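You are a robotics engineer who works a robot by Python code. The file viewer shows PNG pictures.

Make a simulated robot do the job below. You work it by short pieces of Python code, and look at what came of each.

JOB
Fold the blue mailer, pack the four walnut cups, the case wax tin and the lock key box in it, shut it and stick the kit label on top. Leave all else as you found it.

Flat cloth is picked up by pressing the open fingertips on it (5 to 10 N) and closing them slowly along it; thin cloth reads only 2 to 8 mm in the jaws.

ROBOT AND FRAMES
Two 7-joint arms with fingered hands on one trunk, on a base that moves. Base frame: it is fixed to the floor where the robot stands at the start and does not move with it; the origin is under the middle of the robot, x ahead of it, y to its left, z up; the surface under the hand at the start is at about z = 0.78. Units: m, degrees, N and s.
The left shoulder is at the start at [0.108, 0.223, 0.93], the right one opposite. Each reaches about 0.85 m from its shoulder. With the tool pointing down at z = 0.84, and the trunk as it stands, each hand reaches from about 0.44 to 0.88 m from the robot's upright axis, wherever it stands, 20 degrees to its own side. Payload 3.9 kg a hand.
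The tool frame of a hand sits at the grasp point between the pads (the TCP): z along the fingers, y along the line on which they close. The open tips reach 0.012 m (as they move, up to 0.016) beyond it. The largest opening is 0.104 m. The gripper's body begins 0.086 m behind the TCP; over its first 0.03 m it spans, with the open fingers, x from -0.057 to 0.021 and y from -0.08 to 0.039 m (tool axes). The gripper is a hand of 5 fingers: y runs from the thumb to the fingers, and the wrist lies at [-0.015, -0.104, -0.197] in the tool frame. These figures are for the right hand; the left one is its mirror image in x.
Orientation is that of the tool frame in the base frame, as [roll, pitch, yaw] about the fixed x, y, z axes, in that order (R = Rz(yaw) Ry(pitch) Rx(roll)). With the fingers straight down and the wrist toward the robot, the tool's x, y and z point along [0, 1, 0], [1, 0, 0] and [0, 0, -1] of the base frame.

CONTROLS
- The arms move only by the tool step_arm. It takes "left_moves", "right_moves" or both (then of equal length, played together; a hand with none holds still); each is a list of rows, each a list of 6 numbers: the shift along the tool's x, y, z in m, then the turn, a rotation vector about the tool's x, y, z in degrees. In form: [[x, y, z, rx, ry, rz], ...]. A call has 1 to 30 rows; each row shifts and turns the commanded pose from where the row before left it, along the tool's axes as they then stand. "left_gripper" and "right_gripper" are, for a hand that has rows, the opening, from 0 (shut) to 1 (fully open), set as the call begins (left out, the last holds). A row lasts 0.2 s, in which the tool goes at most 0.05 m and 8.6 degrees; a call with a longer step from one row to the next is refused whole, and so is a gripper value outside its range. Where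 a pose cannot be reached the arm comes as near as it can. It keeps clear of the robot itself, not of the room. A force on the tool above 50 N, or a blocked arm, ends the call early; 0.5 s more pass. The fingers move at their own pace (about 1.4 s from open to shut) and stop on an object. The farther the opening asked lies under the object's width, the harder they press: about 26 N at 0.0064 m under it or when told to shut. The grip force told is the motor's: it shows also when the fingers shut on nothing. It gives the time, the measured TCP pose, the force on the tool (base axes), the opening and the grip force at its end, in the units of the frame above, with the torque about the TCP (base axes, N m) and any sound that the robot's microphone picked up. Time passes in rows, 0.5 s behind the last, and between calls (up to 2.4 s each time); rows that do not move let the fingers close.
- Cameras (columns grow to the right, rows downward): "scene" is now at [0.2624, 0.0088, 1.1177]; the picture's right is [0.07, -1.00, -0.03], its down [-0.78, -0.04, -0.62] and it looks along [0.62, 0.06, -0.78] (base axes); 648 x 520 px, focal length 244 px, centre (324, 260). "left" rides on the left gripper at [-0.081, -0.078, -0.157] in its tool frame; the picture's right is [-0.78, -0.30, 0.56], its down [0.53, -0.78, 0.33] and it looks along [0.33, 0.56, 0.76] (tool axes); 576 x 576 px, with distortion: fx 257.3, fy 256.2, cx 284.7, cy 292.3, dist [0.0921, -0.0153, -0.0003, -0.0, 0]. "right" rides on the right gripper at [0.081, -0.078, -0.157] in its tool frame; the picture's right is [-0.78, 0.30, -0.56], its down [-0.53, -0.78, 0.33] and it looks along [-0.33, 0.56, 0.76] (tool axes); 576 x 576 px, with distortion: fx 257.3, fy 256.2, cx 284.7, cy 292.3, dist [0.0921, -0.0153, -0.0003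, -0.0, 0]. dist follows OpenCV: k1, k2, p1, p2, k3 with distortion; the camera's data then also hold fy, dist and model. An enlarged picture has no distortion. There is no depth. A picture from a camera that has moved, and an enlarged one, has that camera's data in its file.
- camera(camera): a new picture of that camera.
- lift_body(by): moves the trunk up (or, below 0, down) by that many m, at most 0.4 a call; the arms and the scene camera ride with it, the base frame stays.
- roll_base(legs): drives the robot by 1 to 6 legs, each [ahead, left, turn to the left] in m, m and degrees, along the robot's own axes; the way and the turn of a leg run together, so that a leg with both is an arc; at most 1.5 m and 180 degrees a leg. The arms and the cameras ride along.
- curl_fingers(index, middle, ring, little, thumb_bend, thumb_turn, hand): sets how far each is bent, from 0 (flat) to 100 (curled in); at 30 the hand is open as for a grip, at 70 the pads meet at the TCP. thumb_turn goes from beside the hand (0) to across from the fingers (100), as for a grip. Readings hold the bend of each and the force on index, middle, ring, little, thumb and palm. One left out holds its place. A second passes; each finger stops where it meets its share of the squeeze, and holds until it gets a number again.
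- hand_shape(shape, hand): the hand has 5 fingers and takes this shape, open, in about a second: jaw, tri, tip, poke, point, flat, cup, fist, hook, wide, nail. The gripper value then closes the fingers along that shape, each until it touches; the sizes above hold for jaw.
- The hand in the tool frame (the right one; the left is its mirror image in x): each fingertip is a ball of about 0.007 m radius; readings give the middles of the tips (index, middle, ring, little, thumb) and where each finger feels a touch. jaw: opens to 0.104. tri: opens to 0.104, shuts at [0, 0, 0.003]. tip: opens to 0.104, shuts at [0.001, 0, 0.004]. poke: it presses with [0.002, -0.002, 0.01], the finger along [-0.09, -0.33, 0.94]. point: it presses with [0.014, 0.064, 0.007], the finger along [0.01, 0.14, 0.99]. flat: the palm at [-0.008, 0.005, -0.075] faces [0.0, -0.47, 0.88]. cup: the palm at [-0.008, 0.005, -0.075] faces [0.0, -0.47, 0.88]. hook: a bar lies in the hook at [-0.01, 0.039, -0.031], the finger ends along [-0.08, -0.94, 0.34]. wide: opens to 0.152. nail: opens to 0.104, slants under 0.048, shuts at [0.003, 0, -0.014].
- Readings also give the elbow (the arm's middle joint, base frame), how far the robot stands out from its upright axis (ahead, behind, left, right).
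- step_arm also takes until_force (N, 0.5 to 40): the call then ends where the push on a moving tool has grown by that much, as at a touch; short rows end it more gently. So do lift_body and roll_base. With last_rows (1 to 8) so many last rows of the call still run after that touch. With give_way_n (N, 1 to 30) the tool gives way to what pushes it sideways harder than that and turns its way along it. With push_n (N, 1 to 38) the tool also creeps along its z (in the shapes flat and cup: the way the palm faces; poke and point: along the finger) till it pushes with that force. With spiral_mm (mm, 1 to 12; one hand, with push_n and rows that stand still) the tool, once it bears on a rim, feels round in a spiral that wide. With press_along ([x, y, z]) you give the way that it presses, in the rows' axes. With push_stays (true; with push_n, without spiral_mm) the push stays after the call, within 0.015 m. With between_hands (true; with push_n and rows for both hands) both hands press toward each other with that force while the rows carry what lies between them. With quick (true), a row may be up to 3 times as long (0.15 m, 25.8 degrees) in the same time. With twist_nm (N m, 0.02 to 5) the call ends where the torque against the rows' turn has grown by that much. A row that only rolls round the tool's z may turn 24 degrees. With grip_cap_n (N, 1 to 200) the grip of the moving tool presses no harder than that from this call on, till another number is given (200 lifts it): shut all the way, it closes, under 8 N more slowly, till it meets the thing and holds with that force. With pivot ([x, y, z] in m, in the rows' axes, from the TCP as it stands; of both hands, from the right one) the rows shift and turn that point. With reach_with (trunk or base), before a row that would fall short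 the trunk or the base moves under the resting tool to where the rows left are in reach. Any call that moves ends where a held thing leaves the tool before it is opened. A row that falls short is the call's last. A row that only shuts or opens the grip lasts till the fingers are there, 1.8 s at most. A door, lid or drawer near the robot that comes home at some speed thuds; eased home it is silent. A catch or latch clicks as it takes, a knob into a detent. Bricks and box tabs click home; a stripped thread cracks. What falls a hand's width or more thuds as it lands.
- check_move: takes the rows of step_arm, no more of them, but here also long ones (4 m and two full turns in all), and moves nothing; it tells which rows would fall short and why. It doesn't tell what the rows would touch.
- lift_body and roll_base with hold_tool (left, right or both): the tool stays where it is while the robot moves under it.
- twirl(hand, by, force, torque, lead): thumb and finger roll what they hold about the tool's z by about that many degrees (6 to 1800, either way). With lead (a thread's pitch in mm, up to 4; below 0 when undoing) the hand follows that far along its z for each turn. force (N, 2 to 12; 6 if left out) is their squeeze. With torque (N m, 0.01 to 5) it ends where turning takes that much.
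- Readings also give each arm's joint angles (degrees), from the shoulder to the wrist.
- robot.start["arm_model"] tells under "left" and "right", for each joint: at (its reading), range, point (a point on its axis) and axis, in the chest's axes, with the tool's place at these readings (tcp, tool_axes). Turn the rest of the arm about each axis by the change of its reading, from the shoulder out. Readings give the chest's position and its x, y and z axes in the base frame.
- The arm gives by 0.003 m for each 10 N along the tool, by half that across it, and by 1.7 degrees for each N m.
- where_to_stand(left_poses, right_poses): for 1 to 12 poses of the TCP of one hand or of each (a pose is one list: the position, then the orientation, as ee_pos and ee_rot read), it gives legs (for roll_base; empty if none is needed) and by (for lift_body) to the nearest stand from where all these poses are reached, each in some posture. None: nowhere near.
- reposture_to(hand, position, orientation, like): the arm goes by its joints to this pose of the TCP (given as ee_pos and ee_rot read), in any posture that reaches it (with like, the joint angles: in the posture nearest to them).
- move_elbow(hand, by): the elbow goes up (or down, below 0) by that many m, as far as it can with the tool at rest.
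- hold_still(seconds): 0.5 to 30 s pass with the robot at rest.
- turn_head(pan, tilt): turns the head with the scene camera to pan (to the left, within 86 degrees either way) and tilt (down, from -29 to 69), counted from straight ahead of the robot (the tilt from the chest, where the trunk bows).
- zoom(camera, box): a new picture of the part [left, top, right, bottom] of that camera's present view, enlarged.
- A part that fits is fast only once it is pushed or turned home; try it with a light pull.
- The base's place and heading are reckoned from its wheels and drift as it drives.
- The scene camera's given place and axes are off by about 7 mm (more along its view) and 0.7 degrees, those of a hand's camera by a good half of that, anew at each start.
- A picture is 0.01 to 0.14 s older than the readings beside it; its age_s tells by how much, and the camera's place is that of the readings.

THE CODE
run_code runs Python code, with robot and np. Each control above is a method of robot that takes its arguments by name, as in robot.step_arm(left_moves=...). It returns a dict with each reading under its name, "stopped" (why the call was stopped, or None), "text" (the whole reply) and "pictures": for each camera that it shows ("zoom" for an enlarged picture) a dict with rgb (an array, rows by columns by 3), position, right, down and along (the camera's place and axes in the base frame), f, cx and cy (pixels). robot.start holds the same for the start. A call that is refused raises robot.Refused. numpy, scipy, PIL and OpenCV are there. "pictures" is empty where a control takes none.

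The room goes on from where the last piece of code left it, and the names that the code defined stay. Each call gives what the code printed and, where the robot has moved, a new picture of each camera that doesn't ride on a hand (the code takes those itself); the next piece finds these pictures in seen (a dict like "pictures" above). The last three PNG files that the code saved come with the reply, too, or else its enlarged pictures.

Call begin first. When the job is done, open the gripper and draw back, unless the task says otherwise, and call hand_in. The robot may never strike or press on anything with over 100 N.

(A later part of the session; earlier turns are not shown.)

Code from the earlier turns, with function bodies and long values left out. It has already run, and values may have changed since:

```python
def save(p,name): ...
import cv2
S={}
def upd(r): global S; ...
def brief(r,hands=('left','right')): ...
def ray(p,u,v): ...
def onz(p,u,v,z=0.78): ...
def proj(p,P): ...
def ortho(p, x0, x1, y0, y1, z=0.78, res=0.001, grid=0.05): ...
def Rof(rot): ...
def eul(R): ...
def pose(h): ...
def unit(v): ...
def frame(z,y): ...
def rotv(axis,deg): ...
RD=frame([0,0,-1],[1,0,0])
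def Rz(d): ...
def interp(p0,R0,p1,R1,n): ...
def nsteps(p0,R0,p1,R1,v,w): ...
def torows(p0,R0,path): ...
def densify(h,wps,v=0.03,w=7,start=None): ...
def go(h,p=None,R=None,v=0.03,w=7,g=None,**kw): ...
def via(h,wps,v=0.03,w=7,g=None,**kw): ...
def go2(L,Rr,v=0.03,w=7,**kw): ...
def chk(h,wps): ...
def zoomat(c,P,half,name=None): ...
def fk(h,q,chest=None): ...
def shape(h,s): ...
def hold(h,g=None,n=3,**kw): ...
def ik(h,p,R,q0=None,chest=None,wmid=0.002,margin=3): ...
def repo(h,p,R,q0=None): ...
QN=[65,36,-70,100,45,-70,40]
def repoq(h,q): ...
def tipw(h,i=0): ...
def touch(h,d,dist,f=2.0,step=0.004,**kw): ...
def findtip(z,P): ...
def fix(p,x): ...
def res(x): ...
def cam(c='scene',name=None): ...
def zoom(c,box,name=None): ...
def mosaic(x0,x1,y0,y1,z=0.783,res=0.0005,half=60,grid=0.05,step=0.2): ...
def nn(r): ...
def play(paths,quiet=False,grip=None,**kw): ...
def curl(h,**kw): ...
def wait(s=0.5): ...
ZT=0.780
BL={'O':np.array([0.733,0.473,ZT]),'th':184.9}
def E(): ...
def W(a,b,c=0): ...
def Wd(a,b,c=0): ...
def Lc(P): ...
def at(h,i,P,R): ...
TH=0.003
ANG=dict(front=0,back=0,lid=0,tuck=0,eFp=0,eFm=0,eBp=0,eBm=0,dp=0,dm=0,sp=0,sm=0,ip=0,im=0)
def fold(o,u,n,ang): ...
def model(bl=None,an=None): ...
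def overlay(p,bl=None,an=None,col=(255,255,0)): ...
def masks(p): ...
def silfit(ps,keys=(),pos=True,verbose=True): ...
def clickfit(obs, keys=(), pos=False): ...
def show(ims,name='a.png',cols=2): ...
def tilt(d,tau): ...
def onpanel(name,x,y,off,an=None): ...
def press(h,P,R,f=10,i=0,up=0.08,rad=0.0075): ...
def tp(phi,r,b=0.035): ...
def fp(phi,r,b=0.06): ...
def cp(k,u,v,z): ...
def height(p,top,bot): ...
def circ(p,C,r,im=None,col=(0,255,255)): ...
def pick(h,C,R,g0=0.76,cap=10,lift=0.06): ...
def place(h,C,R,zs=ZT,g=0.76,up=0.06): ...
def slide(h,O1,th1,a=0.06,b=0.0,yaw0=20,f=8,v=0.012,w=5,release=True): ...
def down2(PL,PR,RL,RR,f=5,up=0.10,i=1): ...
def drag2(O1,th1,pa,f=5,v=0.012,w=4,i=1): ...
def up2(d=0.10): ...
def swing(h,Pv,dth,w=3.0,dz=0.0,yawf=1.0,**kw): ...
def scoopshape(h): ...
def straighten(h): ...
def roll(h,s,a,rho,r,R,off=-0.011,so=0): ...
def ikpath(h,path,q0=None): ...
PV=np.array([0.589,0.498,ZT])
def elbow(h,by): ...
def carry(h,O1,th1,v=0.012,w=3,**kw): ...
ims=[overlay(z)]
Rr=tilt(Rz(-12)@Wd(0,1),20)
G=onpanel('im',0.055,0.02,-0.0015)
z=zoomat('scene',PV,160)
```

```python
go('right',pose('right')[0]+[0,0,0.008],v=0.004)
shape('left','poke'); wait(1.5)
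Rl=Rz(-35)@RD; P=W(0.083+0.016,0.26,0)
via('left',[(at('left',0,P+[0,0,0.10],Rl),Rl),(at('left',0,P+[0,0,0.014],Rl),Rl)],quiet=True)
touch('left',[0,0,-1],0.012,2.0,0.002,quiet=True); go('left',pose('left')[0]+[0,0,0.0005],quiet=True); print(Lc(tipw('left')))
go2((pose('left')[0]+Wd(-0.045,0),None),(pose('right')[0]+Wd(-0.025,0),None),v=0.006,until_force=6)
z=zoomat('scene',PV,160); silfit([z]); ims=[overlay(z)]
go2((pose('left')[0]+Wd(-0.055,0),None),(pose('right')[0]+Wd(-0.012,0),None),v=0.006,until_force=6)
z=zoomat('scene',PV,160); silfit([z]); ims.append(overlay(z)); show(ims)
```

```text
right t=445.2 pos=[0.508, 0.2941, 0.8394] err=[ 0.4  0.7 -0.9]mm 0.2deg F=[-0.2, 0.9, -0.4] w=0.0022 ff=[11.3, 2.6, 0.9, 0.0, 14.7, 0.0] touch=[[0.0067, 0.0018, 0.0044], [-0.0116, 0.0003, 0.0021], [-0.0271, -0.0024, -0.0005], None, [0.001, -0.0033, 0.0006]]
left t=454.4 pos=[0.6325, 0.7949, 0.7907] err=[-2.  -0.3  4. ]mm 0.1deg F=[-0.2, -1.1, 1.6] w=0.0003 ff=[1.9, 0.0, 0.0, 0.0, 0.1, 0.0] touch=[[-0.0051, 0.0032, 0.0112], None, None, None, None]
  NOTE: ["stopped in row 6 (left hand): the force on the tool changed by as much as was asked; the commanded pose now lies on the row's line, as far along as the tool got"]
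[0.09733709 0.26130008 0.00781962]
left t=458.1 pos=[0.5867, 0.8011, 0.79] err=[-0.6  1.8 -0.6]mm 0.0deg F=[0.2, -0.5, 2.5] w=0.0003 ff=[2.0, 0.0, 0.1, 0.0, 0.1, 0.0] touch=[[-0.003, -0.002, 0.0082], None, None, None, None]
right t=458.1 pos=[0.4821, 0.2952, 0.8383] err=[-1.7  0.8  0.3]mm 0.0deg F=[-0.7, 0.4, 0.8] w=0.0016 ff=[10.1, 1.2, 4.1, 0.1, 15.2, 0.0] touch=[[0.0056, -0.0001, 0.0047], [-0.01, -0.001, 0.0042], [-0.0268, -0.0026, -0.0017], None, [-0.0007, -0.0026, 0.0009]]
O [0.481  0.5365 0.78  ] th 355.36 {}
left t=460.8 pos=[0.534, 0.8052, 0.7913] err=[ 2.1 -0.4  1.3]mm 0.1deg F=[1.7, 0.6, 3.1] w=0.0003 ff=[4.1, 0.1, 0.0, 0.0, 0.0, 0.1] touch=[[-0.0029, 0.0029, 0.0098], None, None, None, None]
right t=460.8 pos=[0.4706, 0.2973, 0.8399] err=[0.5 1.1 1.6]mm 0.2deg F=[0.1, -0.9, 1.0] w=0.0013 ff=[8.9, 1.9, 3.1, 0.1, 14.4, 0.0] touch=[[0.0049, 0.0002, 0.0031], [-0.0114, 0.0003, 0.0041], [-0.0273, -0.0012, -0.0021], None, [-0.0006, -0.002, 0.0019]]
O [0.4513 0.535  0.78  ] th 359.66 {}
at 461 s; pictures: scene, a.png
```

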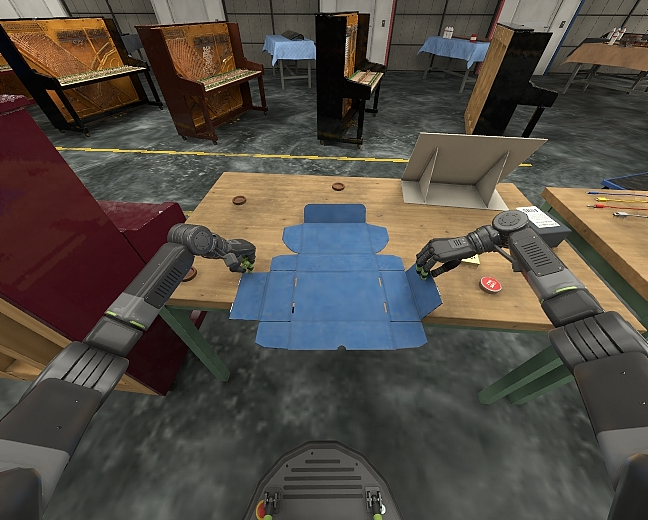

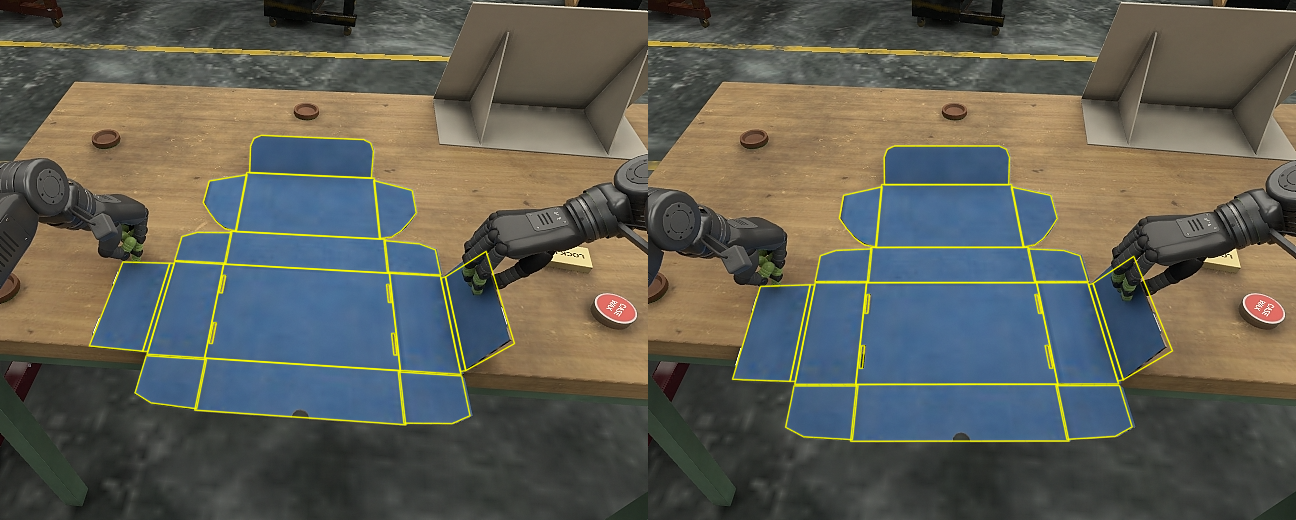

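```python
hold('right',0.35,6); p,R=pose('right')
go2((pose('left')[0]+[0.005,0,0.1],None),(p-R[:,2]*0.07,None),quiet=True)
go2(([0.38,0.92,0.96],Rz(-45)@RD),([0.42,0.22,0.97],Rz(45)@RD),quiet=True)
TIPS={'poke':[[0.002,0,0.0035],[-0.0085,-0.004,-0.047],[-0.025,-0.0065,-0.055],[-0.037,-0.009,-0.062],[0.0056,-0.003,-0.041]],
'scoop':[[0.012,0.0965,-0.0244],[-0.0105,0.106,-0.0193],[-0.033,0.098,-0.024],[-0.054,0.076,-0.037],[0.001,-0.031,-0.015]],
'flat':[[0.012,0.0965,-0.0244],[-0.0105,0.106,-0.0193],[-0.033,0.098,-0.024],[-0.054,0.076,-0.037],[0.041,0.056,-0.047]]}
def jawtips(w,tri=False):
    y=w/2+0.007; t=[[0.006,y,0.004],[-0.011,y,0.004],[-0.028,y+0.001,0],[-0.043,y,-0.016],[0,-y,0.0025]]
    if tri: t[2]=TIPS['poke'][2];t[3]=TIPS['poke'][3]
    return t
def mir(h,t): return np.array(t,float)*([-1,1,1] if h=='left' else [1,1,1])
def knee(a,b,l1,l2,hint):
    d=np.linalg.norm(b-a); u=(b-a)/d
    if d>=l1+l2: return a+u*d*l1/(l1+l2)
    x=(l1*l1-l2*l2+d*d)/(2*d); hh=np.sqrt(max(l1*l1-x*x,0)); n=hint-u*(hint@u); return a+u*x+unit(n)*hh
def handpts(h,p,R,tips=None,elb=None):
    t=mir(h,S[h+'_fingertips']) if tips is None else np.array(tips,float)
    C=[]
    for x in (0.004,-0.018,-0.040): C.append(('palm',[x,0.022,-0.092],[x,-0.05,-0.135],0.017))
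    C+=[('wrist',[-0.015,-0.062,-0.143],[-0.015,-0.104,-0.197],0.036),('wrist',[-0.015,-0.104,-0.197],[-0.015,-0.105,-0.198],0.047),('cam',[0.085,-0.083,-0.165],[0.086,-0.083,-0.166],0.025),('cam',[0.085,-0.083,-0.165],[0,-0.085,-0.175],0.011)]
    for i,m in enumerate(([0.008,0.032,-0.0935],[-0.011,0.036,-0.094],[-0.029,0.031,-0.093],[-0.046,0.022,-0.095])):
        m=np.array(m); L=(1,1.05,1.0,0.85)[i]; d=np.linalg.norm(t[i]-m); l2=np.interp(d/L,[0.055,0.095],[0.036,0.046])*L
        k=knee(m,t[i],0.052*L,l2,np.cross(t[i]-m,[1,0,0.])*1.0 if False else np.array([0,(t[i]-m)[2],-(t[i]-m)[1]]))
        C+=[(f'f{i}p',m,k,0.009),(f'f{i}d',k,t[i],0.008)]
        if d/L<0.07: C.append((f'f{i}k',k,k+[0,-0.03,0],0.0085))
    m=np.array([0.005,-0.032,-0.11]); v=t[4]-m; hint=np.array([0,-v[2],v[1]]); k=knee(m,t[4],0.09,0.025,hint); k2=knee(m,k,0.056,0.035,hint)
    C+=[('th0',m,k2,0.016),('th1',k2,k,0.011),('thd',k,t[4],0.0085)]
    P=[];r=[];nm=[]
    for n_,a,b,rad in C:
        a=mir(h,a);b=mir(h,b); N=max(2,int(np.linalg.norm(b-a)/0.005)+1)
        for q in np.linspace(a,b,N): P.append(p+R@q); r.append(rad); nm.append(n_)
    if elb is not None:
        for q in np.linspace(p+R@mir(h,[-0.015,-0.104,-0.197]),elb,20): P.append(q); r.append(0.045); nm.append('fore')
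    return np.array(P),np.array(r),nm
def dpoly(P,pl):
    n=unit(np.cross(pl[1]-pl[0],pl[2]-pl[1])); hgt=(P-pl[0])@n; inside=np.ones(len(P),bool); de=np.full(len(P),9.)
    for i in range(len(pl)):
        a,b=pl[i],pl[(i+1)%len(pl)]; e=b-a; inside&=(P-a)@np.cross(n,e)>=0
        s=np.clip((P-a)@e/(e@e),0,1); de=np.minimum(de,np.linalg.norm(P-a-s[:,None]*e,axis=1))
    return np.where(inside,abs(hgt),de)
def clear(H,an=None,other=None,thr=0.008,skip=()):
    P,r,nm=H; a=dict(ANG); a.update(an or {}); M,F=model(None,a); out={}
    def rec(k,d):
        for n_ in set(nm):
            if (n_,k) in skip or n_ in skip: continue
            m=min(d[i] for i in range(len(nm)) if nm[i]==n_)
            if m<thr: out[n_+'/'+k]=round(m*1000)
    for k,pl in M.items():
        if not k.startswith('slot'): rec(k,dpoly(P,pl-F[k][3]*0.0015)-r-0.0015)
    dx=(0.400+(P[:,1]-0.535)*0.0805)-P[:,0]; dz=P[:,2]-ZT
    rec('table',np.where(dx<=0,dz,np.hypot(dx,np.maximum(dz,0)))-r)
    if other is not None:
        D=np.linalg.norm(P[:,None]-other[0][None],axis=2)-r[:,None]-other[1][None]; i,j=np.unravel_index(D.argmin(),D.shape); out['hands']=(round(D[i,j]*1000),nm[i],other[2][j])
    return out
def atT(h,tips,i,P,R): return np.array(P)-R@mir(h,tips[i])
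upd(robot.roll_base(legs=[[0.03,0.0,0]])); print(S['robot x, y, heading'])
z=zoomat('scene',W(0.08,0),160); silfit([z],['im','tuck'])
Rh=Rz(70)@RD; ph=atT('right',TIPS['poke'],0,W(0.07,0.16,0.0105),Rh); HR=handpts('right',ph,Rh,TIPS['poke']); ikpath('right',[(ph,Rh)],QN)
Rl=tilt(Rz(-5)@Wd(0,-1),22); path=[]
for f in (-8,30,70,110):
    p=atT('left',TIPS['scoop'],4,onpanel('ip',0.068-0.006*max(f,0)/90,-0.063,-0.011,{'ip':f}),Rl); path.append((p,Rl))
    print(f,clear(handpts('left',p,Rl,TIPS['scoop']),{'ip':f},HR),clear(HR,{'ip':f}))
ikpath('left',path)
```

```text
[-0.049, 0.5825, 0.1]
O [0.4505 0.5334 0.78  ] th 359.8 {'im': np.float64(57.9), 'tuck': np.float64(55.1)}
[0.523 0.692 0.794] [ 72.   0. -75.  51.  80. -53. -27.] 0.0 0.0 elbow [0.29 0.38 1.02]
-8 {'thd/ip': -1, 'th1/ip': 6, 'hands': (69, 'f3d', 'th1')} {'f0d/sp': -1, 'f0d/table': 2}
30 {'thd/ip': -1, 'hands': (65, 'f3d', 'th0')} {'f0d/sp': -1, 'f0d/table': 2}
70 {'thd/ip': 0, 'hands': (27, 'f2d', 'cam')} {'f0d/sp': -1, 'f0d/table': 2}
110 {'thd/ip': -1, 'hands': (-5, 'f2p', 'cam')} {'f0d/sp': -1, 'f0p/ip': -4, 'f1p/ip': 3, 'f1k/ip': 5, 'f1d/ip': 6, 'f0d/table': 2}
[0.386 0.782 0.76 ] [ 36.  44. -38.  78. 112. -78. -88.] 0.0 0.0 elbow [0.12 1.02 0.94]
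[0.386 0.779 0.806] [ 38.  47. -38.  84. 114. -78. -81.] 0.0 0.0 elbow [0.13 1.04 0.96]
[0.386 0.747 0.84 ] [ 42.  47. -40.  90. 113. -75. -74.] 0.0 0.0 elbow [0.14 1.03 0.96]
[0.386 0.703 0.847] [ 44.  43. -42.  93. 110. -72. -68.] 0.0 0.0 elbow [0.15 1.02 0.96]
at 468 s; pictures: scene, 454_zoom.png
```

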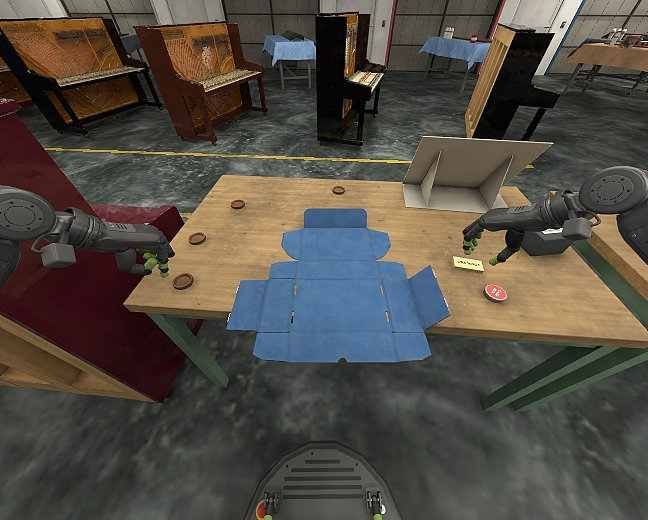

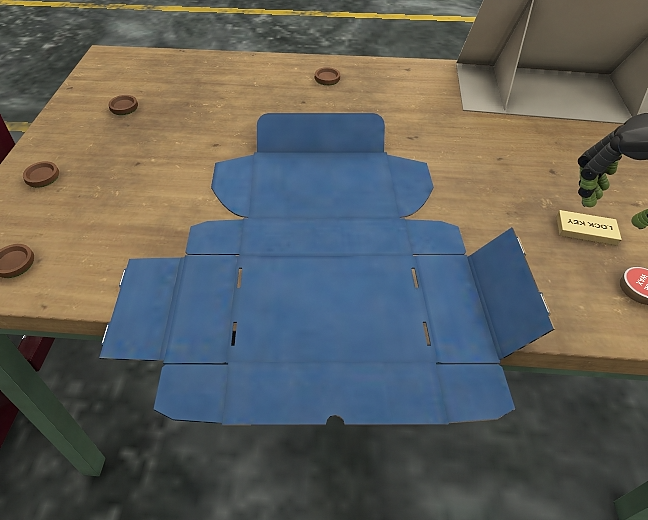

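```python
for ry,rt in ((80,15),(90,15),(100,15),(90,25)):
    Rh=tilt(Rz(ry)@[1,0,0],rt); ph=atT('right',TIPS['poke'],0,W(0.07,0.157,0.0105),Rh); HR=handpts('right',ph,Rh,TIPS['poke'])
    q,e,ea,_=ik('right',ph,Rh,QN)
    for ly,lt in ((-10,15),(-20,15),(-15,22)):
        Rl=tilt(Rz(ly)@Wd(0,-1),lt); f=110
        p=atT('left',TIPS['scoop'],4,onpanel('ip',0.061,-0.063,-0.011,{'ip':f}),Rl)
        print(ry,rt,ly,lt,np.round(q),round(e*1000,1),clear(handpts('left',p,Rl,TIPS['scoop']),{'ip':f},HR),clear(HR,{'ip':f},skip=('f0d',)))
```

```text
80 15 -10 15 [ 64.   4. -64.  51.  93. -51. -55.] 0.0 {'thd/ip': 0, 'hands': (18, 'f2d', 'cam')} {'f1p/ip': 7}
80 15 -20 15 [ 64.   4. -64.  51.  93. -51. -55.] 0.0 {'thd/ip': 0, 'hands': (23, 'f3d', 'cam')} {'f1p/ip': 7}
80 15 -15 22 [ 64.   4. -64.  51.  93. -51. -55.] 0.0 {'thd/ip': 0, 'hands': (17, 'f2d', 'cam')} {'f1p/ip': 7}
90 15 -10 15 [ 67.  -2. -61.  37. 100. -61. -72.] 0.0 {'thd/ip': 0, 'hands': (38, 'f2d', 'cam')} {'f1p/ip': 4, 'f1k/ip': 7, 'f1d/ip': 7}
90 15 -20 15 [ 67.  -2. -61.  37. 100. -61. -72.] 0.0 {'thd/ip': 0, 'hands': (43, 'f3d', 'cam')} {'f1p/ip': 4, 'f1k/ip': 7, 'f1d/ip': 7}
90 15 -15 22 [ 67.  -2. -61.  37. 100. -61. -72.] 0.0 {'thd/ip': 0, 'hands': (40, 'f2d', 'cam')} {'f1p/ip': 4, 'f1k/ip': 7, 'f1d/ip': 7}
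100 15 -10 15 [ 74. -14. -53.   9. 100. -73. -94.] 2.2 {'thd/ip': 0, 'hands': (58, 'f3d', 'cam')} {'f1p/ip': 3, 'f1k/ip': 5, 'f1d/ip': 6}
100 15 -20 15 [ 74. -14. -53.   9. 100. -73. -94.] 2.2 {'thd/ip': 0, 'hands': (64, 'f3d', 'cam')} {'f1p/ip': 3, 'f1k/ip': 5, 'f1d/ip': 6}
100 15 -15 22 [ 74. -14. -53.   9. 100. -73. -94.] 2.2 {'thd/ip': 0, 'hands': (61, 'f3d', 'cam')} {'f1p/ip': 3, 'f1k/ip': 5, 'f1d/ip': 6}
90 25 -10 15 [ 63.  -1. -52.  35. 104. -62. -82.] 0.0 {'thd/ip': 0, 'hands': (46, 'f2d', 'cam')} {}
90 25 -20 15 [ 63.  -1. -52.  35. 104. -62. -82.] 0.0 {'thd/ip': 0, 'hands': (56, 'f3d', 'cam')} {}
90 25 -15 22 [ 63.  -1. -52.  35. 104. -62. -82.] 0.0 {'thd/ip': 0, 'hands': (53, 'f2d', 'cam')} {}
at 468 s; pictures: none, as the robot has not moved
```

```python
shape('right','poke'); scoopshape('left')
Rh=tilt(Rz(80)@[1,0,0],20)
go('right',[0.45,0.45,0.95],Rz(55)@RD,quiet=True); print(S['right_joint angles'])
press('right',W(0.068,0.158,TH),Rh,16); print(S['right_joint angles'])
Rl=tilt(Rz(-10)@Wd(0,-1),19); A=-0.064
via('left',[(roll('left',1,A,-8,0.115,Rl)+[0,0.0,0.12],Rl),(roll('left',1,A,-8,0.11,Rl),Rl),(roll('left',1,A,-8,0.069,Rl),Rl)],until_force=5)
print(S['left_joint angles'])
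show([zoomat('scene',W(0,0.2),80),cam('left')])
```

```text
[[-0.0107, 0.0965, -0.0238], [0.0113, 0.1046, -0.0185], [0.0326, 0.097, -0.0235], [0.0529, 0.076, -0.0352], [-0.0016, -0.0313, -0.0143]] [1.0, 1.0, 1.0, 1.0, 39.0, 100.0]
[66.8, 42.6, -50.6, 104.4, 76.6, -76.7, -3.1]
right t=486.4 pos=[0.5209, 0.688, 0.7923] err=[ 0.3 -1.6 15.3]mm 0.0deg F=[-1.2, 0.2, 2.0] w=0.0002 ff=[1.7, 0.0, 0.0, 0.1, 0.1, 0.0] touch=[[0.0037, 0.0011, 0.0101], None, None, None, None]
  NOTE: ["stopped in row 5 (right hand): the force on the tool changed by as much as was asked; the commanded pose now lies on the row's line, as far along as the tool got"]
press right [0.0688 0.1564 0.0082] [-2.3, -2.8, 15.2] [15.3, 0.0, 0.1, 0.0, 0.0, 0.0]
[57.4, 3.3, -51.8, 51.9, 88.9, -53.1, -61.6]
left t=501.4 pos=[0.3857, 0.782, 0.7609] err=[ 2.7 -1.4  2.2]mm 0.1deg F=[-0.7, 1.9, -1.1] w=0.1129 ff=[0.0, 0.0, 0.1, 0.0, 1.2, 0.1] touch=[None, None, None, None, [0.005, -0.0396, -0.0361]]
[32.5, 35.5, -24.4, 77.5, 97.7, -90.9, -85.8]
at 501 s; pictures: scene, a.png
```

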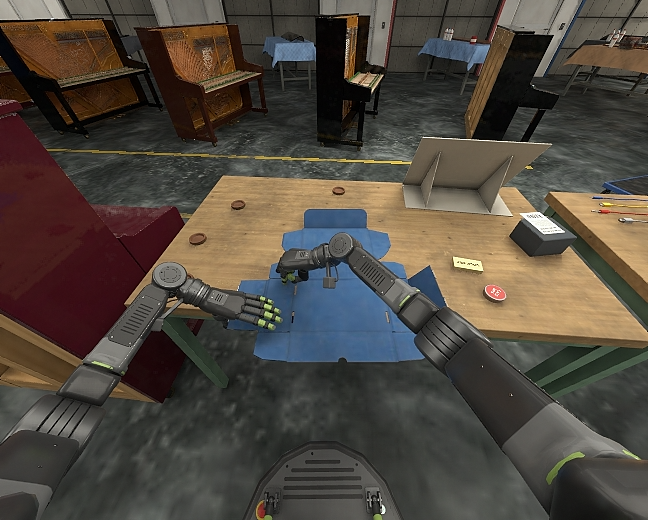

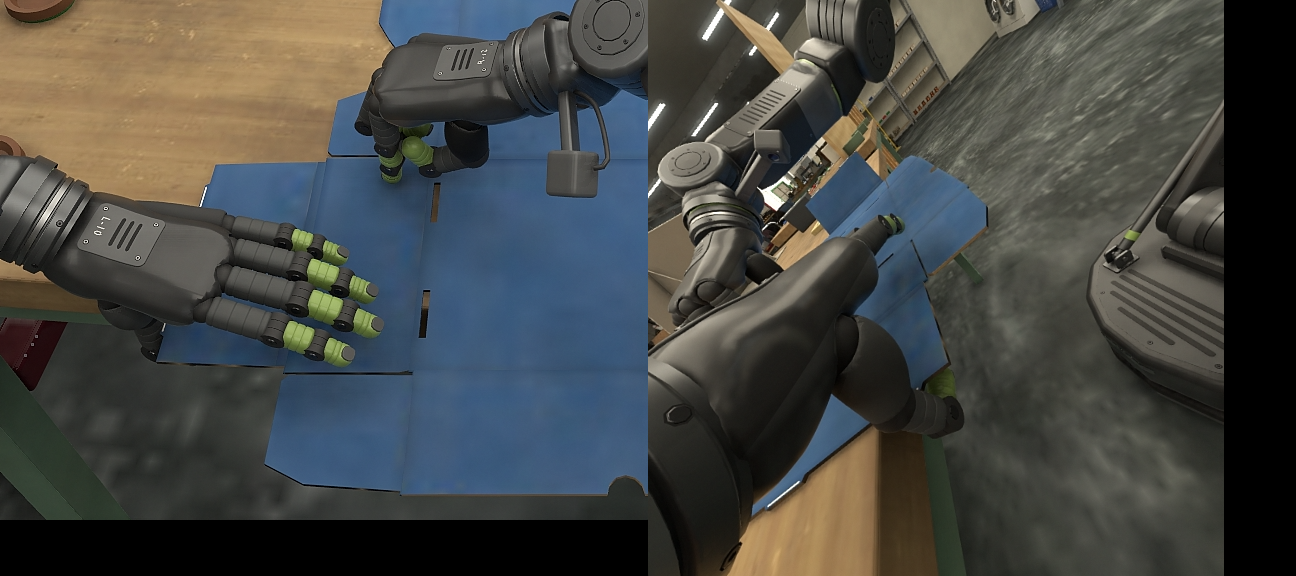

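```python
ims=[]
for phis in ((-8,-4,0,10,20,30),(40,50,60,70),(80,90,100,110)):
    via('left',[(roll('left',1,A,f,0.0715-0.009*max(f,0)/90,Rl),Rl) for f in phis],v=0.006,until_force=8)
    print(S['right_wrist_force'],S['right_finger forces'])
    ims.append(zoomat('scene',W(0,0.2),80))
p,R=pose('left'); go('left',p+Wd(0,0.075,0.0),v=0.01,quiet=True); go('left',p+Wd(-0.0,0.13,0.10),quiet=True)
ANG['ip']=58
ims.append(overlay(zoomat('scene',W(0,0.2),80)))
show(ims)
```

```text
left t=504.2 pos=[0.3805, 0.7809, 0.8041] err=[-2.5 -0.3 -2.1]mm 0.1deg F=[0.3, 0.6, -2.4] w=0.1136 ff=[0.0, 0.0, 0.0, 0.0, 1.8, 0.0] touch=[None, None, None, None, [-0.0003, -0.0267, -0.0199]]
[-1.2, -4.4, 16.5] [15.8, 0.0, 0.0, 0.0, 0.1, 0.0]
left t=506.9 pos=[0.3827, 0.7462, 0.8399] err=[ 0.5 -1.  -1.5]mm 0.1deg F=[-0.6, 1.3, -1.2] w=0.1138 ff=[0.1, 0.0, 0.1, 0.0, 2.1, 0.0] touch=[None, None, None, None, [0.0004, -0.0258, -0.0139]]
[-0.2, -3.5, 15.5] [15.4, 0.0, 0.0, 0.0, 0.0, 0.0]
left t=509.1 pos=[0.3834, 0.7055, 0.8468] err=[ 1.3  2.7 -0.1]mm 0.4deg F=[-0.1, 1.7, 1.3] w=0.1135 ff=[0.0, 0.0, 0.0, 0.0, 1.8, 0.0] touch=[None, None, None, None, [0.0018, -0.0267, -0.0056]]
[-0.7, -3.1, 15.1] [15.2, 0.0, 0.1, 0.0, 0.0, 0.0]
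at 513 s; pictures: scene, a.png
```

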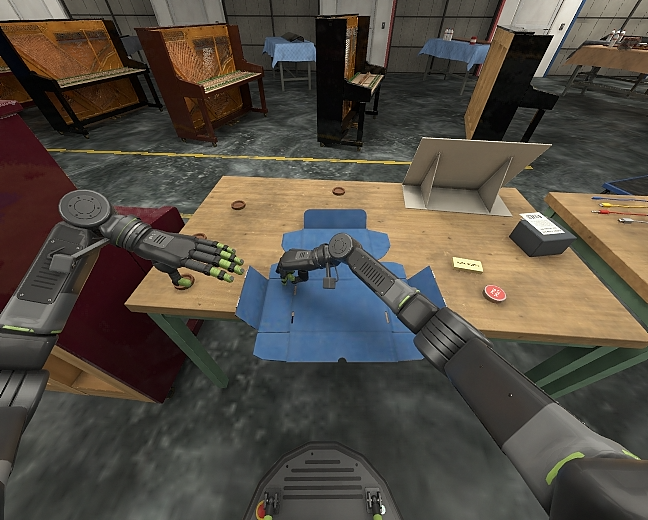

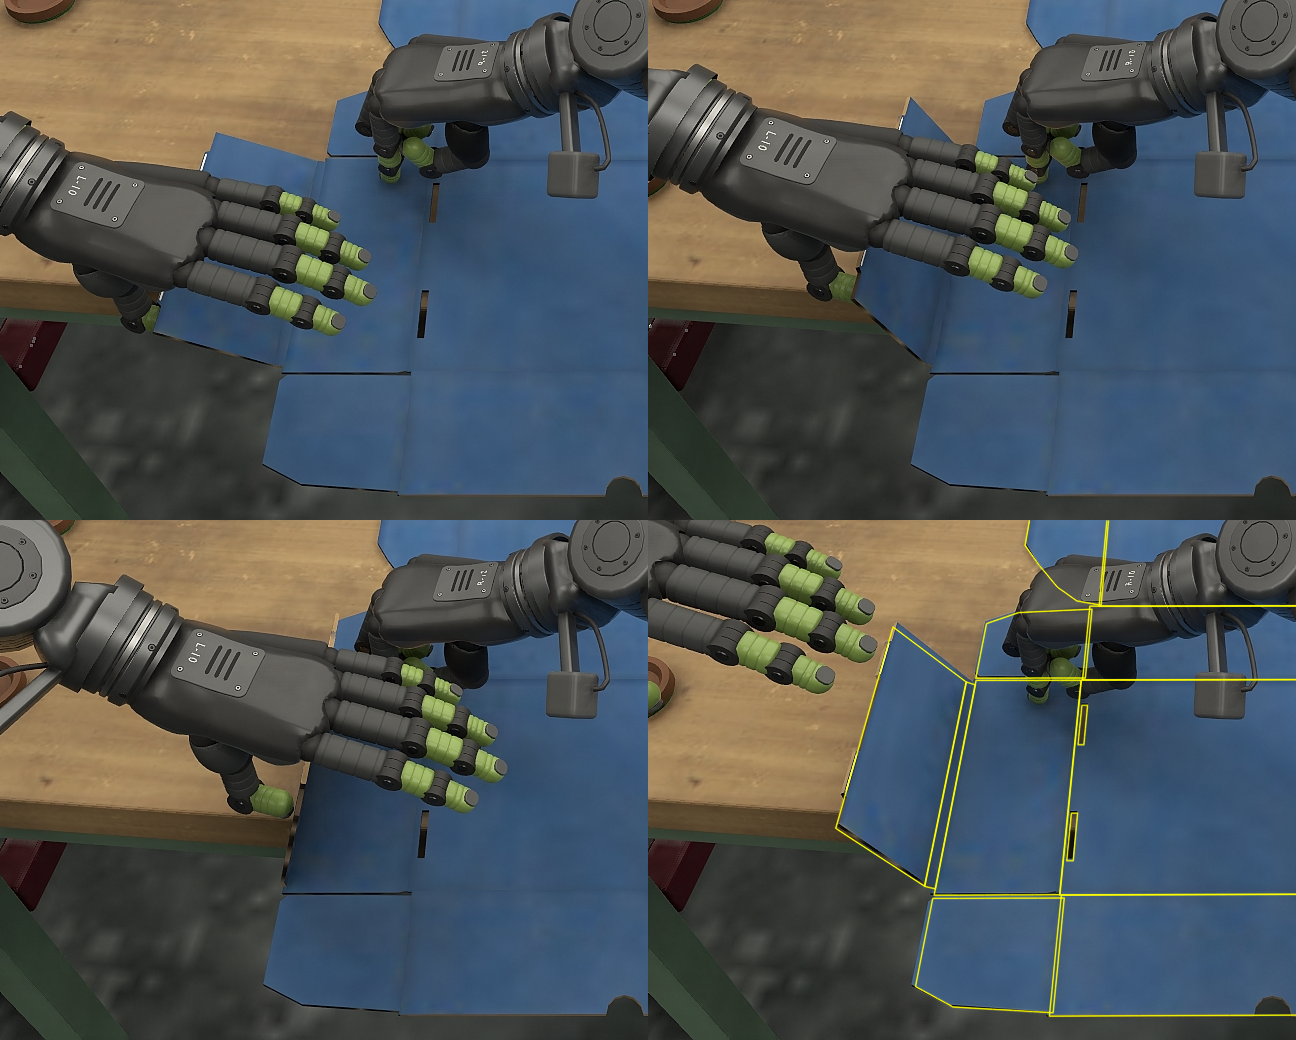

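```python
go('right',pose('right')[0]+[0,0,0.13],quiet=True)
go2(([0.36,0.88,0.98],tilt([1,-0.3,0],20)),([0.42,0.30,0.98],Rz(50)@RD),quiet=True)
upd(robot.roll_base(legs=[[-0.06,-0.04,0]])); print(S['robot x, y, heading'])
z=zoomat('scene',W(0.08,0),150); silfit([z],['im','ip'])
Rh=tilt(Rz(70)@[1,0,0],8); ph=atT('right',TIPS['poke'],0,W(0.015,-0.03,0.0105),Rh); HR=handpts('right',ph,Rh,TIPS['poke']); ikpath('right',[(ph,Rh)],QN)
Rl=tilt(Wd(1,0),22); path=[]
for f in (-8,30,90,120,145):
    p=atT('left',TIPS['scoop'],4,onpanel('front',0.068-0.008*max(min(f,90),0)/90,0.045,-0.011,{'front':f}),Rl); path.append((p,Rl))
    print(f,clear(handpts('left',p,Rl,TIPS['scoop']),{'front':f},HR),clear(HR,{'front':f},skip=('f0d',)))
ikpath('left',path)
```

```text
[-0.1033, 0.5435, -0.4]
O [0.451  0.5341 0.78  ] th 359.55 {'im': np.float64(58.5), 'ip': np.float64(61.4)}
[0.467 0.503 0.794] [ 60.  22. -59.  68.  83. -56. -42.] 0.0 0.0 elbow [0.18 0.21 0.97]
-8 {'thd/front': -1, 'th1/front': 6, 'hands': (62, 'f0d', 'f0p')} {}
30 {'thd/front': 0, 'hands': (53, 'f0d', 'f0p')} {}
90 {'thd/front': -1, 'hands': (29, 'f0d', 'f0p')} {}
120 {'thd/front': -1, 'hands': (32, 'f0d', 'f1p')} {}
145 {'thd/front': -1, 'hands': (29, 'cam', 'cam')} {}
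[0.332 0.581 0.76 ] [ 13.  15. -49. 115. -29. -72.  54.] 0.0 0.0 elbow [-0.01  0.83  0.83]
[0.336 0.581 0.804] [ 15.  12. -46. 120. -26. -78.  47.] 0.0 0.0 elbow [-0.    0.82  0.83]
[0.387 0.581 0.841] [ 28.  13. -47. 115. -17. -82.  49.] 0.0 0.0 elbow [0.07 0.82 0.85]
[0.419 0.58  0.838] [ 35.  16. -51. 109. -12. -80.  54.] 0.0 0.0 elbow [0.1  0.84 0.88]
[0.441 0.58  0.824] [ 40.  18. -55. 103.  -9. -76.  59.] 0.0 0.0 elbow [0.12 0.85 0.89]
at 520 s; pictures: scene, 491_zoom.png
```

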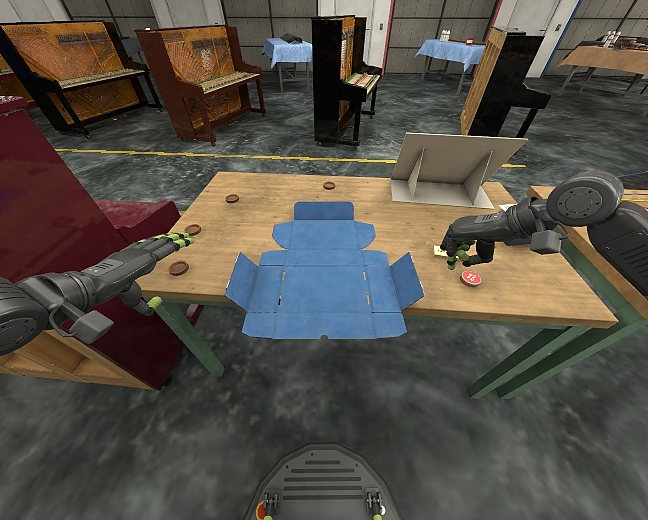

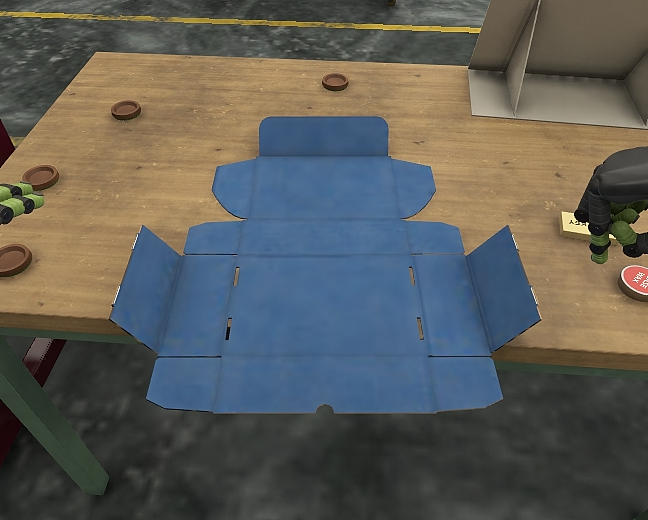

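```python
press('right',W(0.015,-0.025,TH),Rh,17)
def wall(h,name,f,r,b,R,i=4,off=-0.011): return at(h,i,onpanel(name,r,b,off,{name:f}),R)
B=0.04
via('left',[(wall('left','front',-8,0.115,B,Rl)+[0,0.03,0.12],Rl),(wall('left','front',-8,0.11,B,Rl),Rl),(wall('left','front',-8,0.069,B,Rl),Rl)],until_force=5)
ims=[]
for phis in ((-4,0,10,20,30),(40,50,60,70,80,90),(100,110,120,130,138,143)):
    via('left',[(wall('left','front',f,0.069-0.008*max(min(f,90),0)/90,B,Rl),Rl) for f in phis],v=0.006,until_force=9)
    print(S['right_wrist_force'],S['right_finger forces'])
    ims.append(cam('right'))
a=dict(ANG); a['front']=140; ims[-1]=overlay(ims[-1],an=a)
p,R=pose('left'); go('left',p+Wd(-0.085,0,0.02),v=0.01,quiet=True); go('left',p+Wd(-0.11,0.2,0.12),quiet=True)
ANG['front']=90
rc=cam('right'); z=zoomat('scene',W(-0.03,0),110); ims=ims[1:]+[overlay(rc),z]
show(ims)
```

```text
right t=524.5 pos=[0.4684, 0.5088, 0.7928] err=[ 1.2 -1.7 16.6]mm 0.0deg F=[0.3, -0.6, 1.0] w=0.0002 ff=[0.5, 0.0, 0.1, 0.1, 0.0, 0.0] touch=[[0.0052, 0.0042, 0.0109], None, None, None, None]
  NOTE: ["stopped in row 5 (right hand): the force on the tool changed by as much as was asked; the commanded pose now lies on the row's line, as far along as the tool got"]
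press right [ 0.0142 -0.0227  0.0106] [0.7, -1.8, 17.0] [17.7, 0.1, 0.0, 0.0, 0.1, 0.0]
left t=529.8 pos=[0.2984, 0.7973, 0.9591] err=[-32.2 220.6 197.6]mm 13.9deg F=[-0.1, -0.7, -0.6] w=0.1129 ff=[0.1, 0.0, 0.0, 0.0, 0.0, 0.0] touch=None
  NOTE: ['left hand out of reach, approached as far as the arm can: row 2 (row 2: joint 4 at its end (1 is at the shoulder); short by 0.01 m and 1.0 degrees)']
left t=538.3 pos=[0.3106, 0.6905, 0.9063] err=[-23.9 113.8 100.6]mm 7.6deg F=[0.0, 0.3, 0.1] w=0.1129 ff=[0.0, 0.0, 0.0, 0.0, 0.1, 0.1] touch=None
  NOTE: ['left hand out of reach, approached as far as the arm can: row 5 (row 5: joint 4 at its end (1 is at the shoulder); short by 0.007 m and 0.0 degrees)']
[2.8, 5.7, 15.5] [15.9, 0.0, 0.0, 0.0, 0.1, 0.0]
left t=548.2 pos=[0.3866, 0.5759, 0.8434] err=[ 0.2 -0.4  0.4]mm 0.1deg F=[-0.3, 0.3, 0.2] w=0.1129 ff=[0.1, 0.0, 0.1, 0.0, 0.0, 0.0] touch=None
[-3.9, 0.3, 17.1] [17.5, 0.0, 0.0, 0.0, 0.0, 0.1]
left t=550.9 pos=[0.4384, 0.5755, 0.8275] err=[-1.1 -0.4 -0. ]mm 0.1deg F=[0.2, 0.0, 0.3] w=0.1129 ff=[0.0, 0.0, 0.0, 0.0, 0.1, 0.0] touch=None
[-4.0, 1.0, 17.9] [17.3, 0.1, 0.0, 0.0, 0.1, 0.0]
at 555 s; pictures: scene, a.png
```

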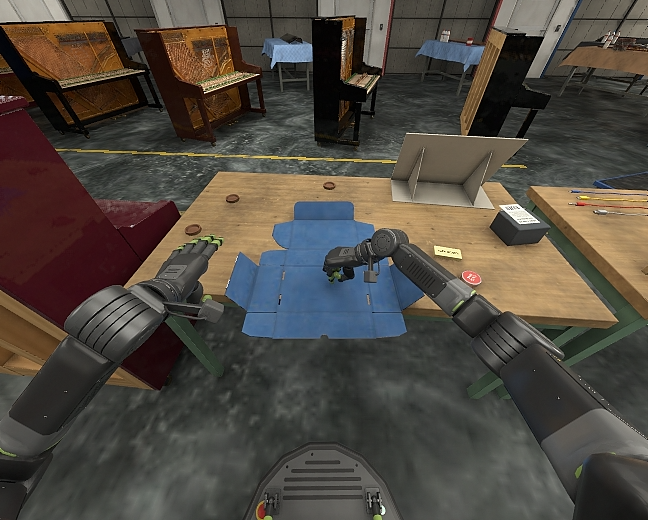

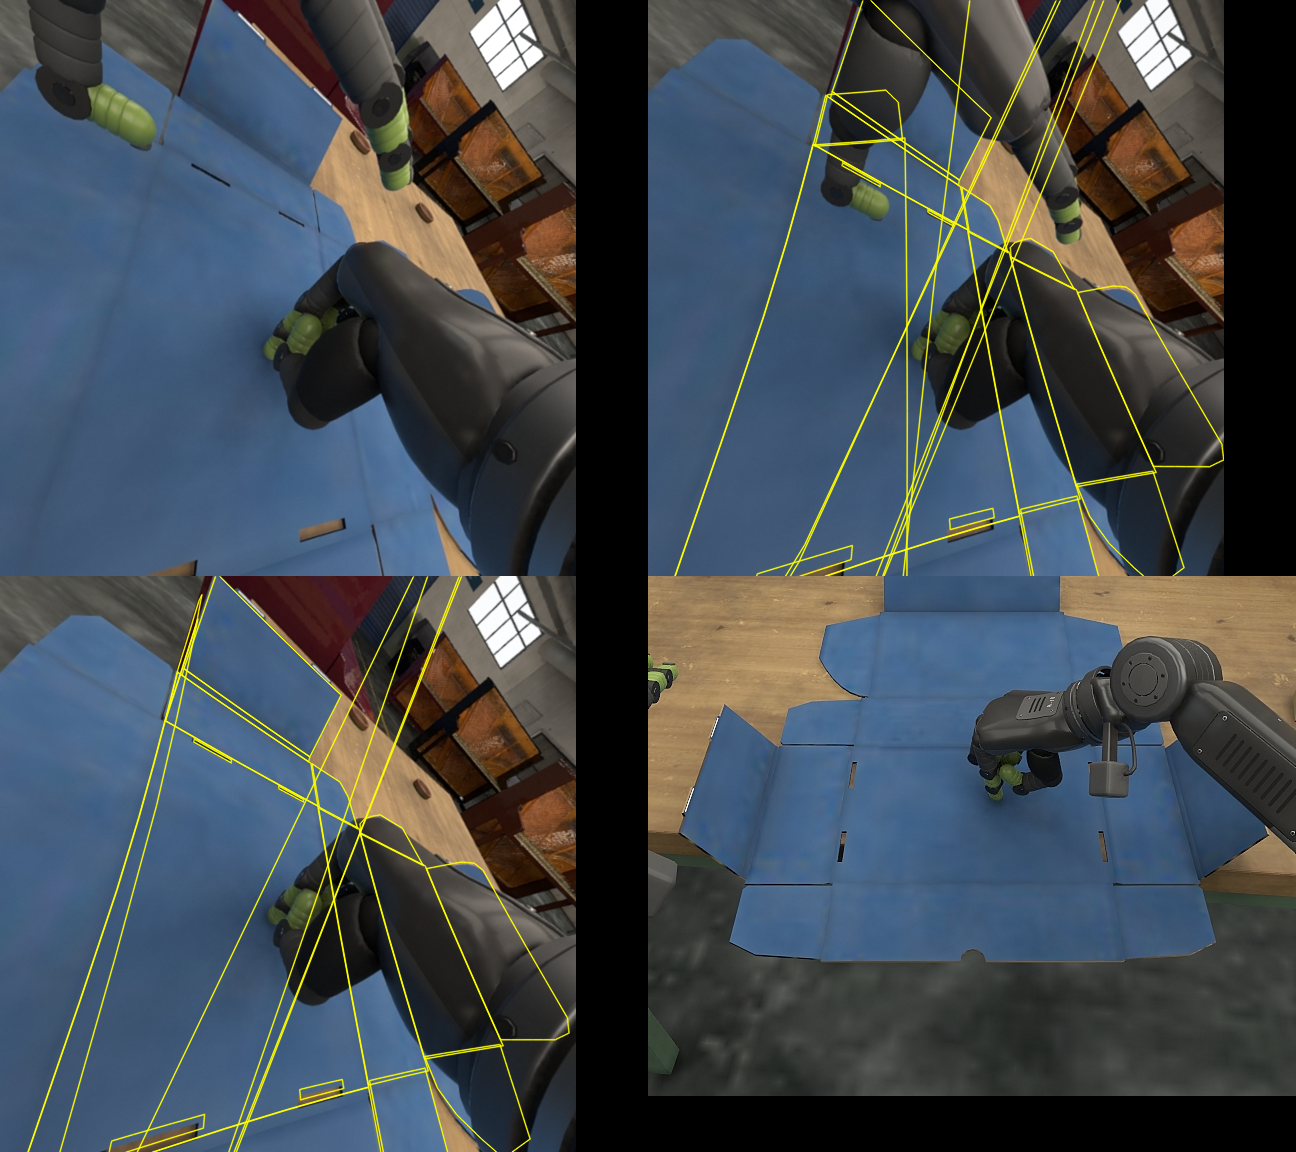

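```python
ANG['front']=0
class Halt(Exception): pass
_p2=play
def play(paths,quiet=False,grip=None,ok=False,**kw):
    r=_p2(paths,quiet=quiet,grip=grip,**kw)
    if not ok:
        bad=r['stopped'] is not None
        for h,pa in paths.items():
            if 'push_n' not in kw and np.linalg.norm(pose(h)[0]-pa[-1][0])>0.012: bad=True
        if bad: raise Halt(str(r['stopped']))
    return r
def touch(h,d,dist,f=2.0,step=0.004,**kw):
    p,R=pose(h); d=unit(d); n=int(np.ceil(dist/step))
    return play({h:[(p+d*dist*k/n,R) for k in range(1,n+1)]},until_force=f,ok=True,**kw)
print(S['left_ee_pos'],S['left_joint angles'])
z=zoomat('scene',W(0.08,0),150); silfit([z])
via('left',[([0.33,0.64,0.89],Rl),(wall('left','front',-8,0.10,B,Rl)+[0,0.0,0.06],Rl),(wall('left','front',-8,0.10,B,Rl),Rl),(wall('left','front',-8,0.070,B,Rl),Rl)],v=0.02)
print(S['left_joint angles'])
ims=[]
for phis in ((-4,0,10,20,30),(40,50,60,70,80,90),(100,110,120,130,138,143)):
    via('left',[(wall('left','front',f,0.070-0.009*max(min(f,90),0)/90,B,Rl),Rl) for f in phis],v=0.006,until_force=9)
    print(S['right_wrist_force'],S['right_finger forces'])
    ims.append(cam('right'))
a=dict(ANG); a['front']=140; ims[-1]=overlay(ims[-1],an=a)
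p,R=pose('left'); go('left',p+Wd(-0.085,0,0.02),v=0.01,quiet=True); go('left',p+Wd(-0.09,0.2,0.10),quiet=True)
ANG['front']=90
rc=cam('right'); z=zoomat('scene',W(-0.03,0),110); ims=ims[1:]+[overlay(rc),z]
show(ims)
```

```text
[0.3284, 0.7746, 0.9496] [20.0, 43.8, -15.4, 142.9, 18.4, -86.7, 41.8]
O [0.451  0.5345 0.78  ] th 359.56 {}
left t=559.7 pos=[0.3295, 0.5781, 0.7593] err=[-0.1  1.  -2.1]mm 0.1deg F=[-0.6, -0.4, -0.8] w=0.1129 ff=[0.0, 0.0, 0.1, 0.1, 0.1, 0.0] touch=None
[16.7, 17.4, -54.5, 114.6, -28.7, -74.8, 59.2]
left t=562.4 pos=[0.3345, 0.5769, 0.806] err=[ 0.6 -0.2  0. ]mm 0.4deg F=[-0.9, 0.2, -4.6] w=0.1145 ff=[0.0, 0.0, 0.0, 0.0, 5.2, 0.1] touch=[None, None, None, None, [-0.0007, -0.0294, -0.0168]]
[-1.6, -1.0, 16.7] [16.3, 0.0, 0.1, 0.0, 0.1, 0.0]
left t=565.7 pos=[0.39, 0.577, 0.8455] err=[1.4 0.9 1.5]mm 0.1deg F=[-3.4, 0.9, -1.6] w=0.1146 ff=[0.0, 0.1, 0.1, 0.1, 4.4, 0.0] touch=[None, None, None, None, [0.0027, -0.0278, -0.0067]]
[2.8, 2.4, 15.6] [15.6, 0.1, 0.0, 0.0, 0.0, 0.0]
left t=568.5 pos=[0.4395, 0.5732, 0.8303] err=[-1.8 -0.9  2.5]mm 0.2deg F=[-5.0, -0.2, 4.4] w=0.1132 ff=[0.0, 0.1, 0.0, 0.0, 6.9, 0.0] touch=[None, None, None, None, [0.0024, -0.0263, -0.0061]]
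[3.8, 4.7, 15.4] [15.9, 0.0, 0.1, 0.1, 0.0, 0.1]
at 573 s; pictures: scene, a.png
```

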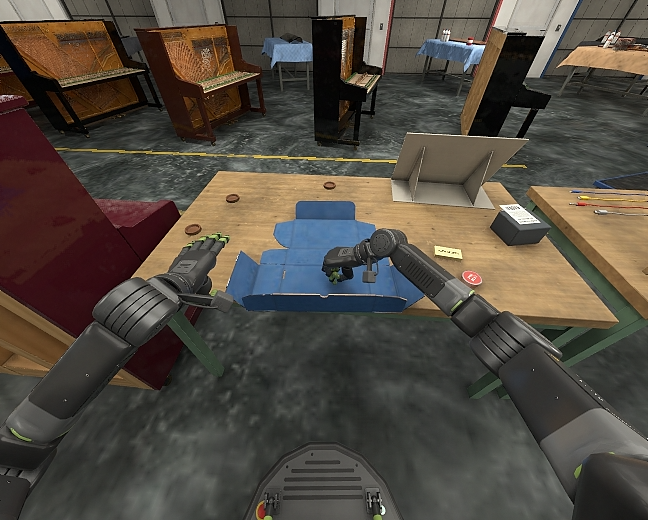

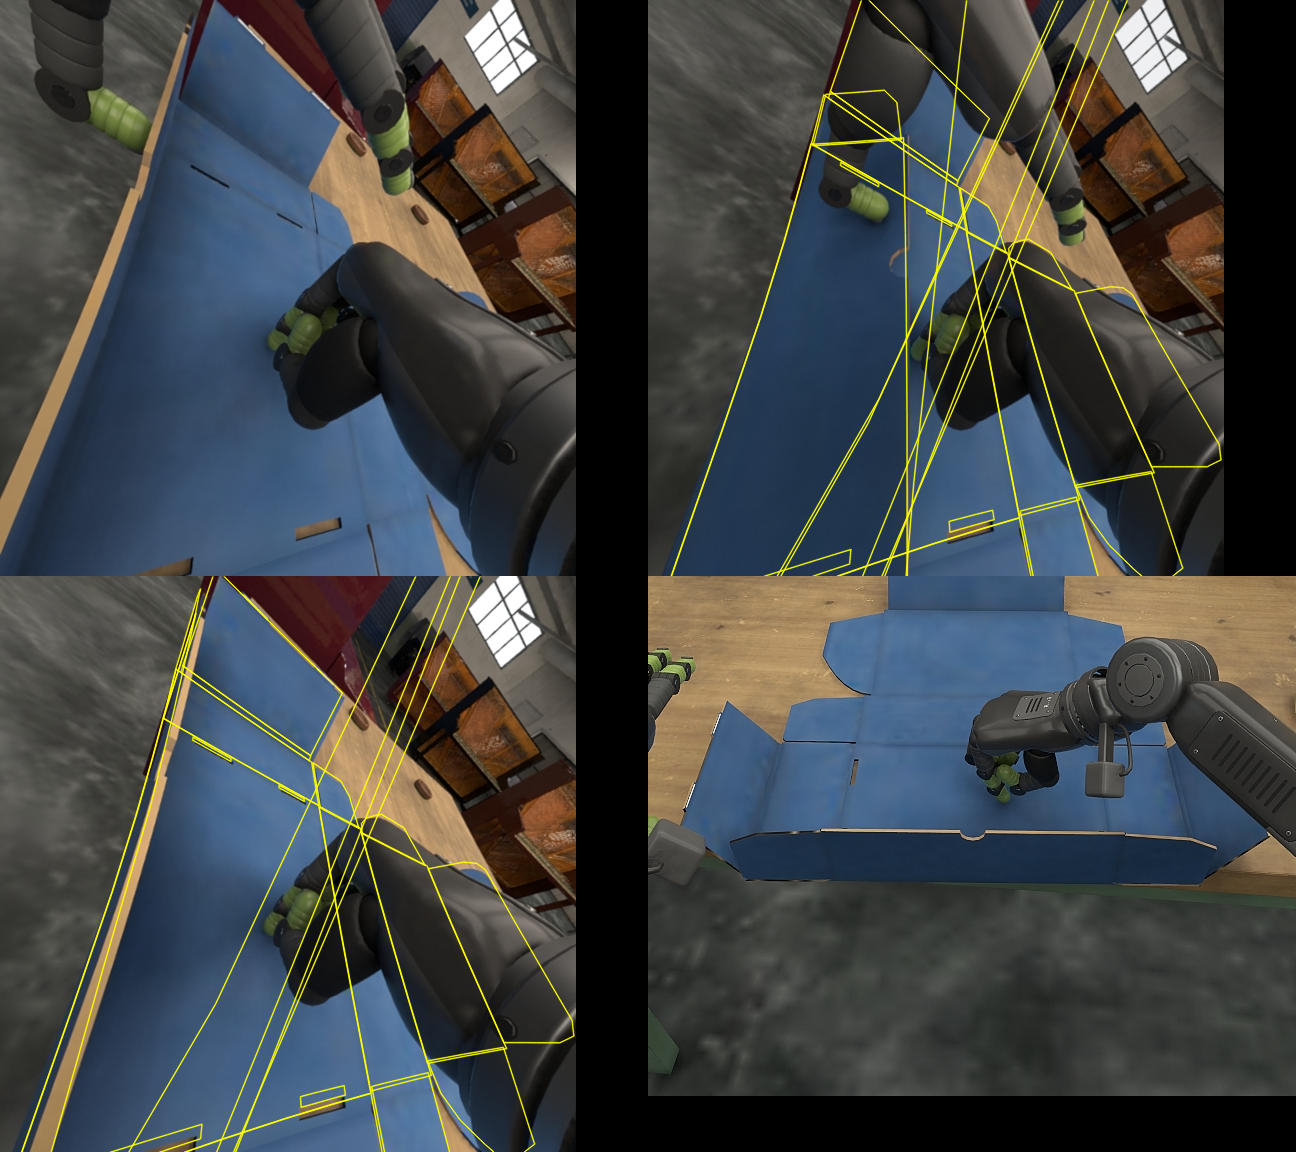

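```python
clickfit([(z,'front',3,(174,254)),(z,'front',2,(478,259)),(z,'eBp',2,(141,128)),(z,'dp',5,(183,46)),(z,'ip',3,(37,257)),(z,'ip',2,(78,126)),(z,'lid',2,(237,36))][2:]+[(z,'front',2,(174,254)),(z,'front',3,(478,259))],['front','ip'],pos=True) if False else None
go('right',pose('right')[0]+[0,0,0.14],quiet=True)
go('right',[0.36,0.22,0.98],Rz(60)@RD,quiet=True)
z=zoomat('scene',W(0.05,0),130); silfit([z],['im','ip']); silfit([z],['front'],pos=False)
go('right',[0.27,0.20,0.93],tilt(Rz(100)@[1,0,0],25)); print(S['right_joint angles'])
rc=cam('right'); im=rc['rgb'].copy()
for x in (-0.1,0,0.1,0.2):
    uv=proj(rc,np.array([[x,0.5435,zz] for zz in np.linspace(0.3,1.2,10)])); cv2.polylines(im,[uv.astype(np.int32)],False,(255,255,0),1)
uv=proj(rc,np.array([[x,0.5435,0.78] for x in np.linspace(-0.2,0.4,10)])); cv2.polylines(im,[uv.astype(np.int32)],False,(255,0,0),1)
show([im,overlay(z)])
```

```text
O [0.4539 0.5344 0.78  ] th 358.86 {'im': np.float64(58.0), 'ip': np.float64(59.7)}
O [0.4539 0.5344 0.78  ] th 358.86 {'front': np.float64(75.4)}
right t=580.5 pos=[0.271, 0.1981, 0.9296] err=[ 1.  -1.9 -0.4]mm 0.4deg F=[-0.4, -0.4, -0.2] w=0.0002 ff=[0.1, 0.0, 0.0, 0.1, 0.1, 0.0] touch=None
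[37.6, 67.2, -27.3, 83.9, 132.9, -97.8, -87.2]
at 580 s; pictures: scene, a.png
```

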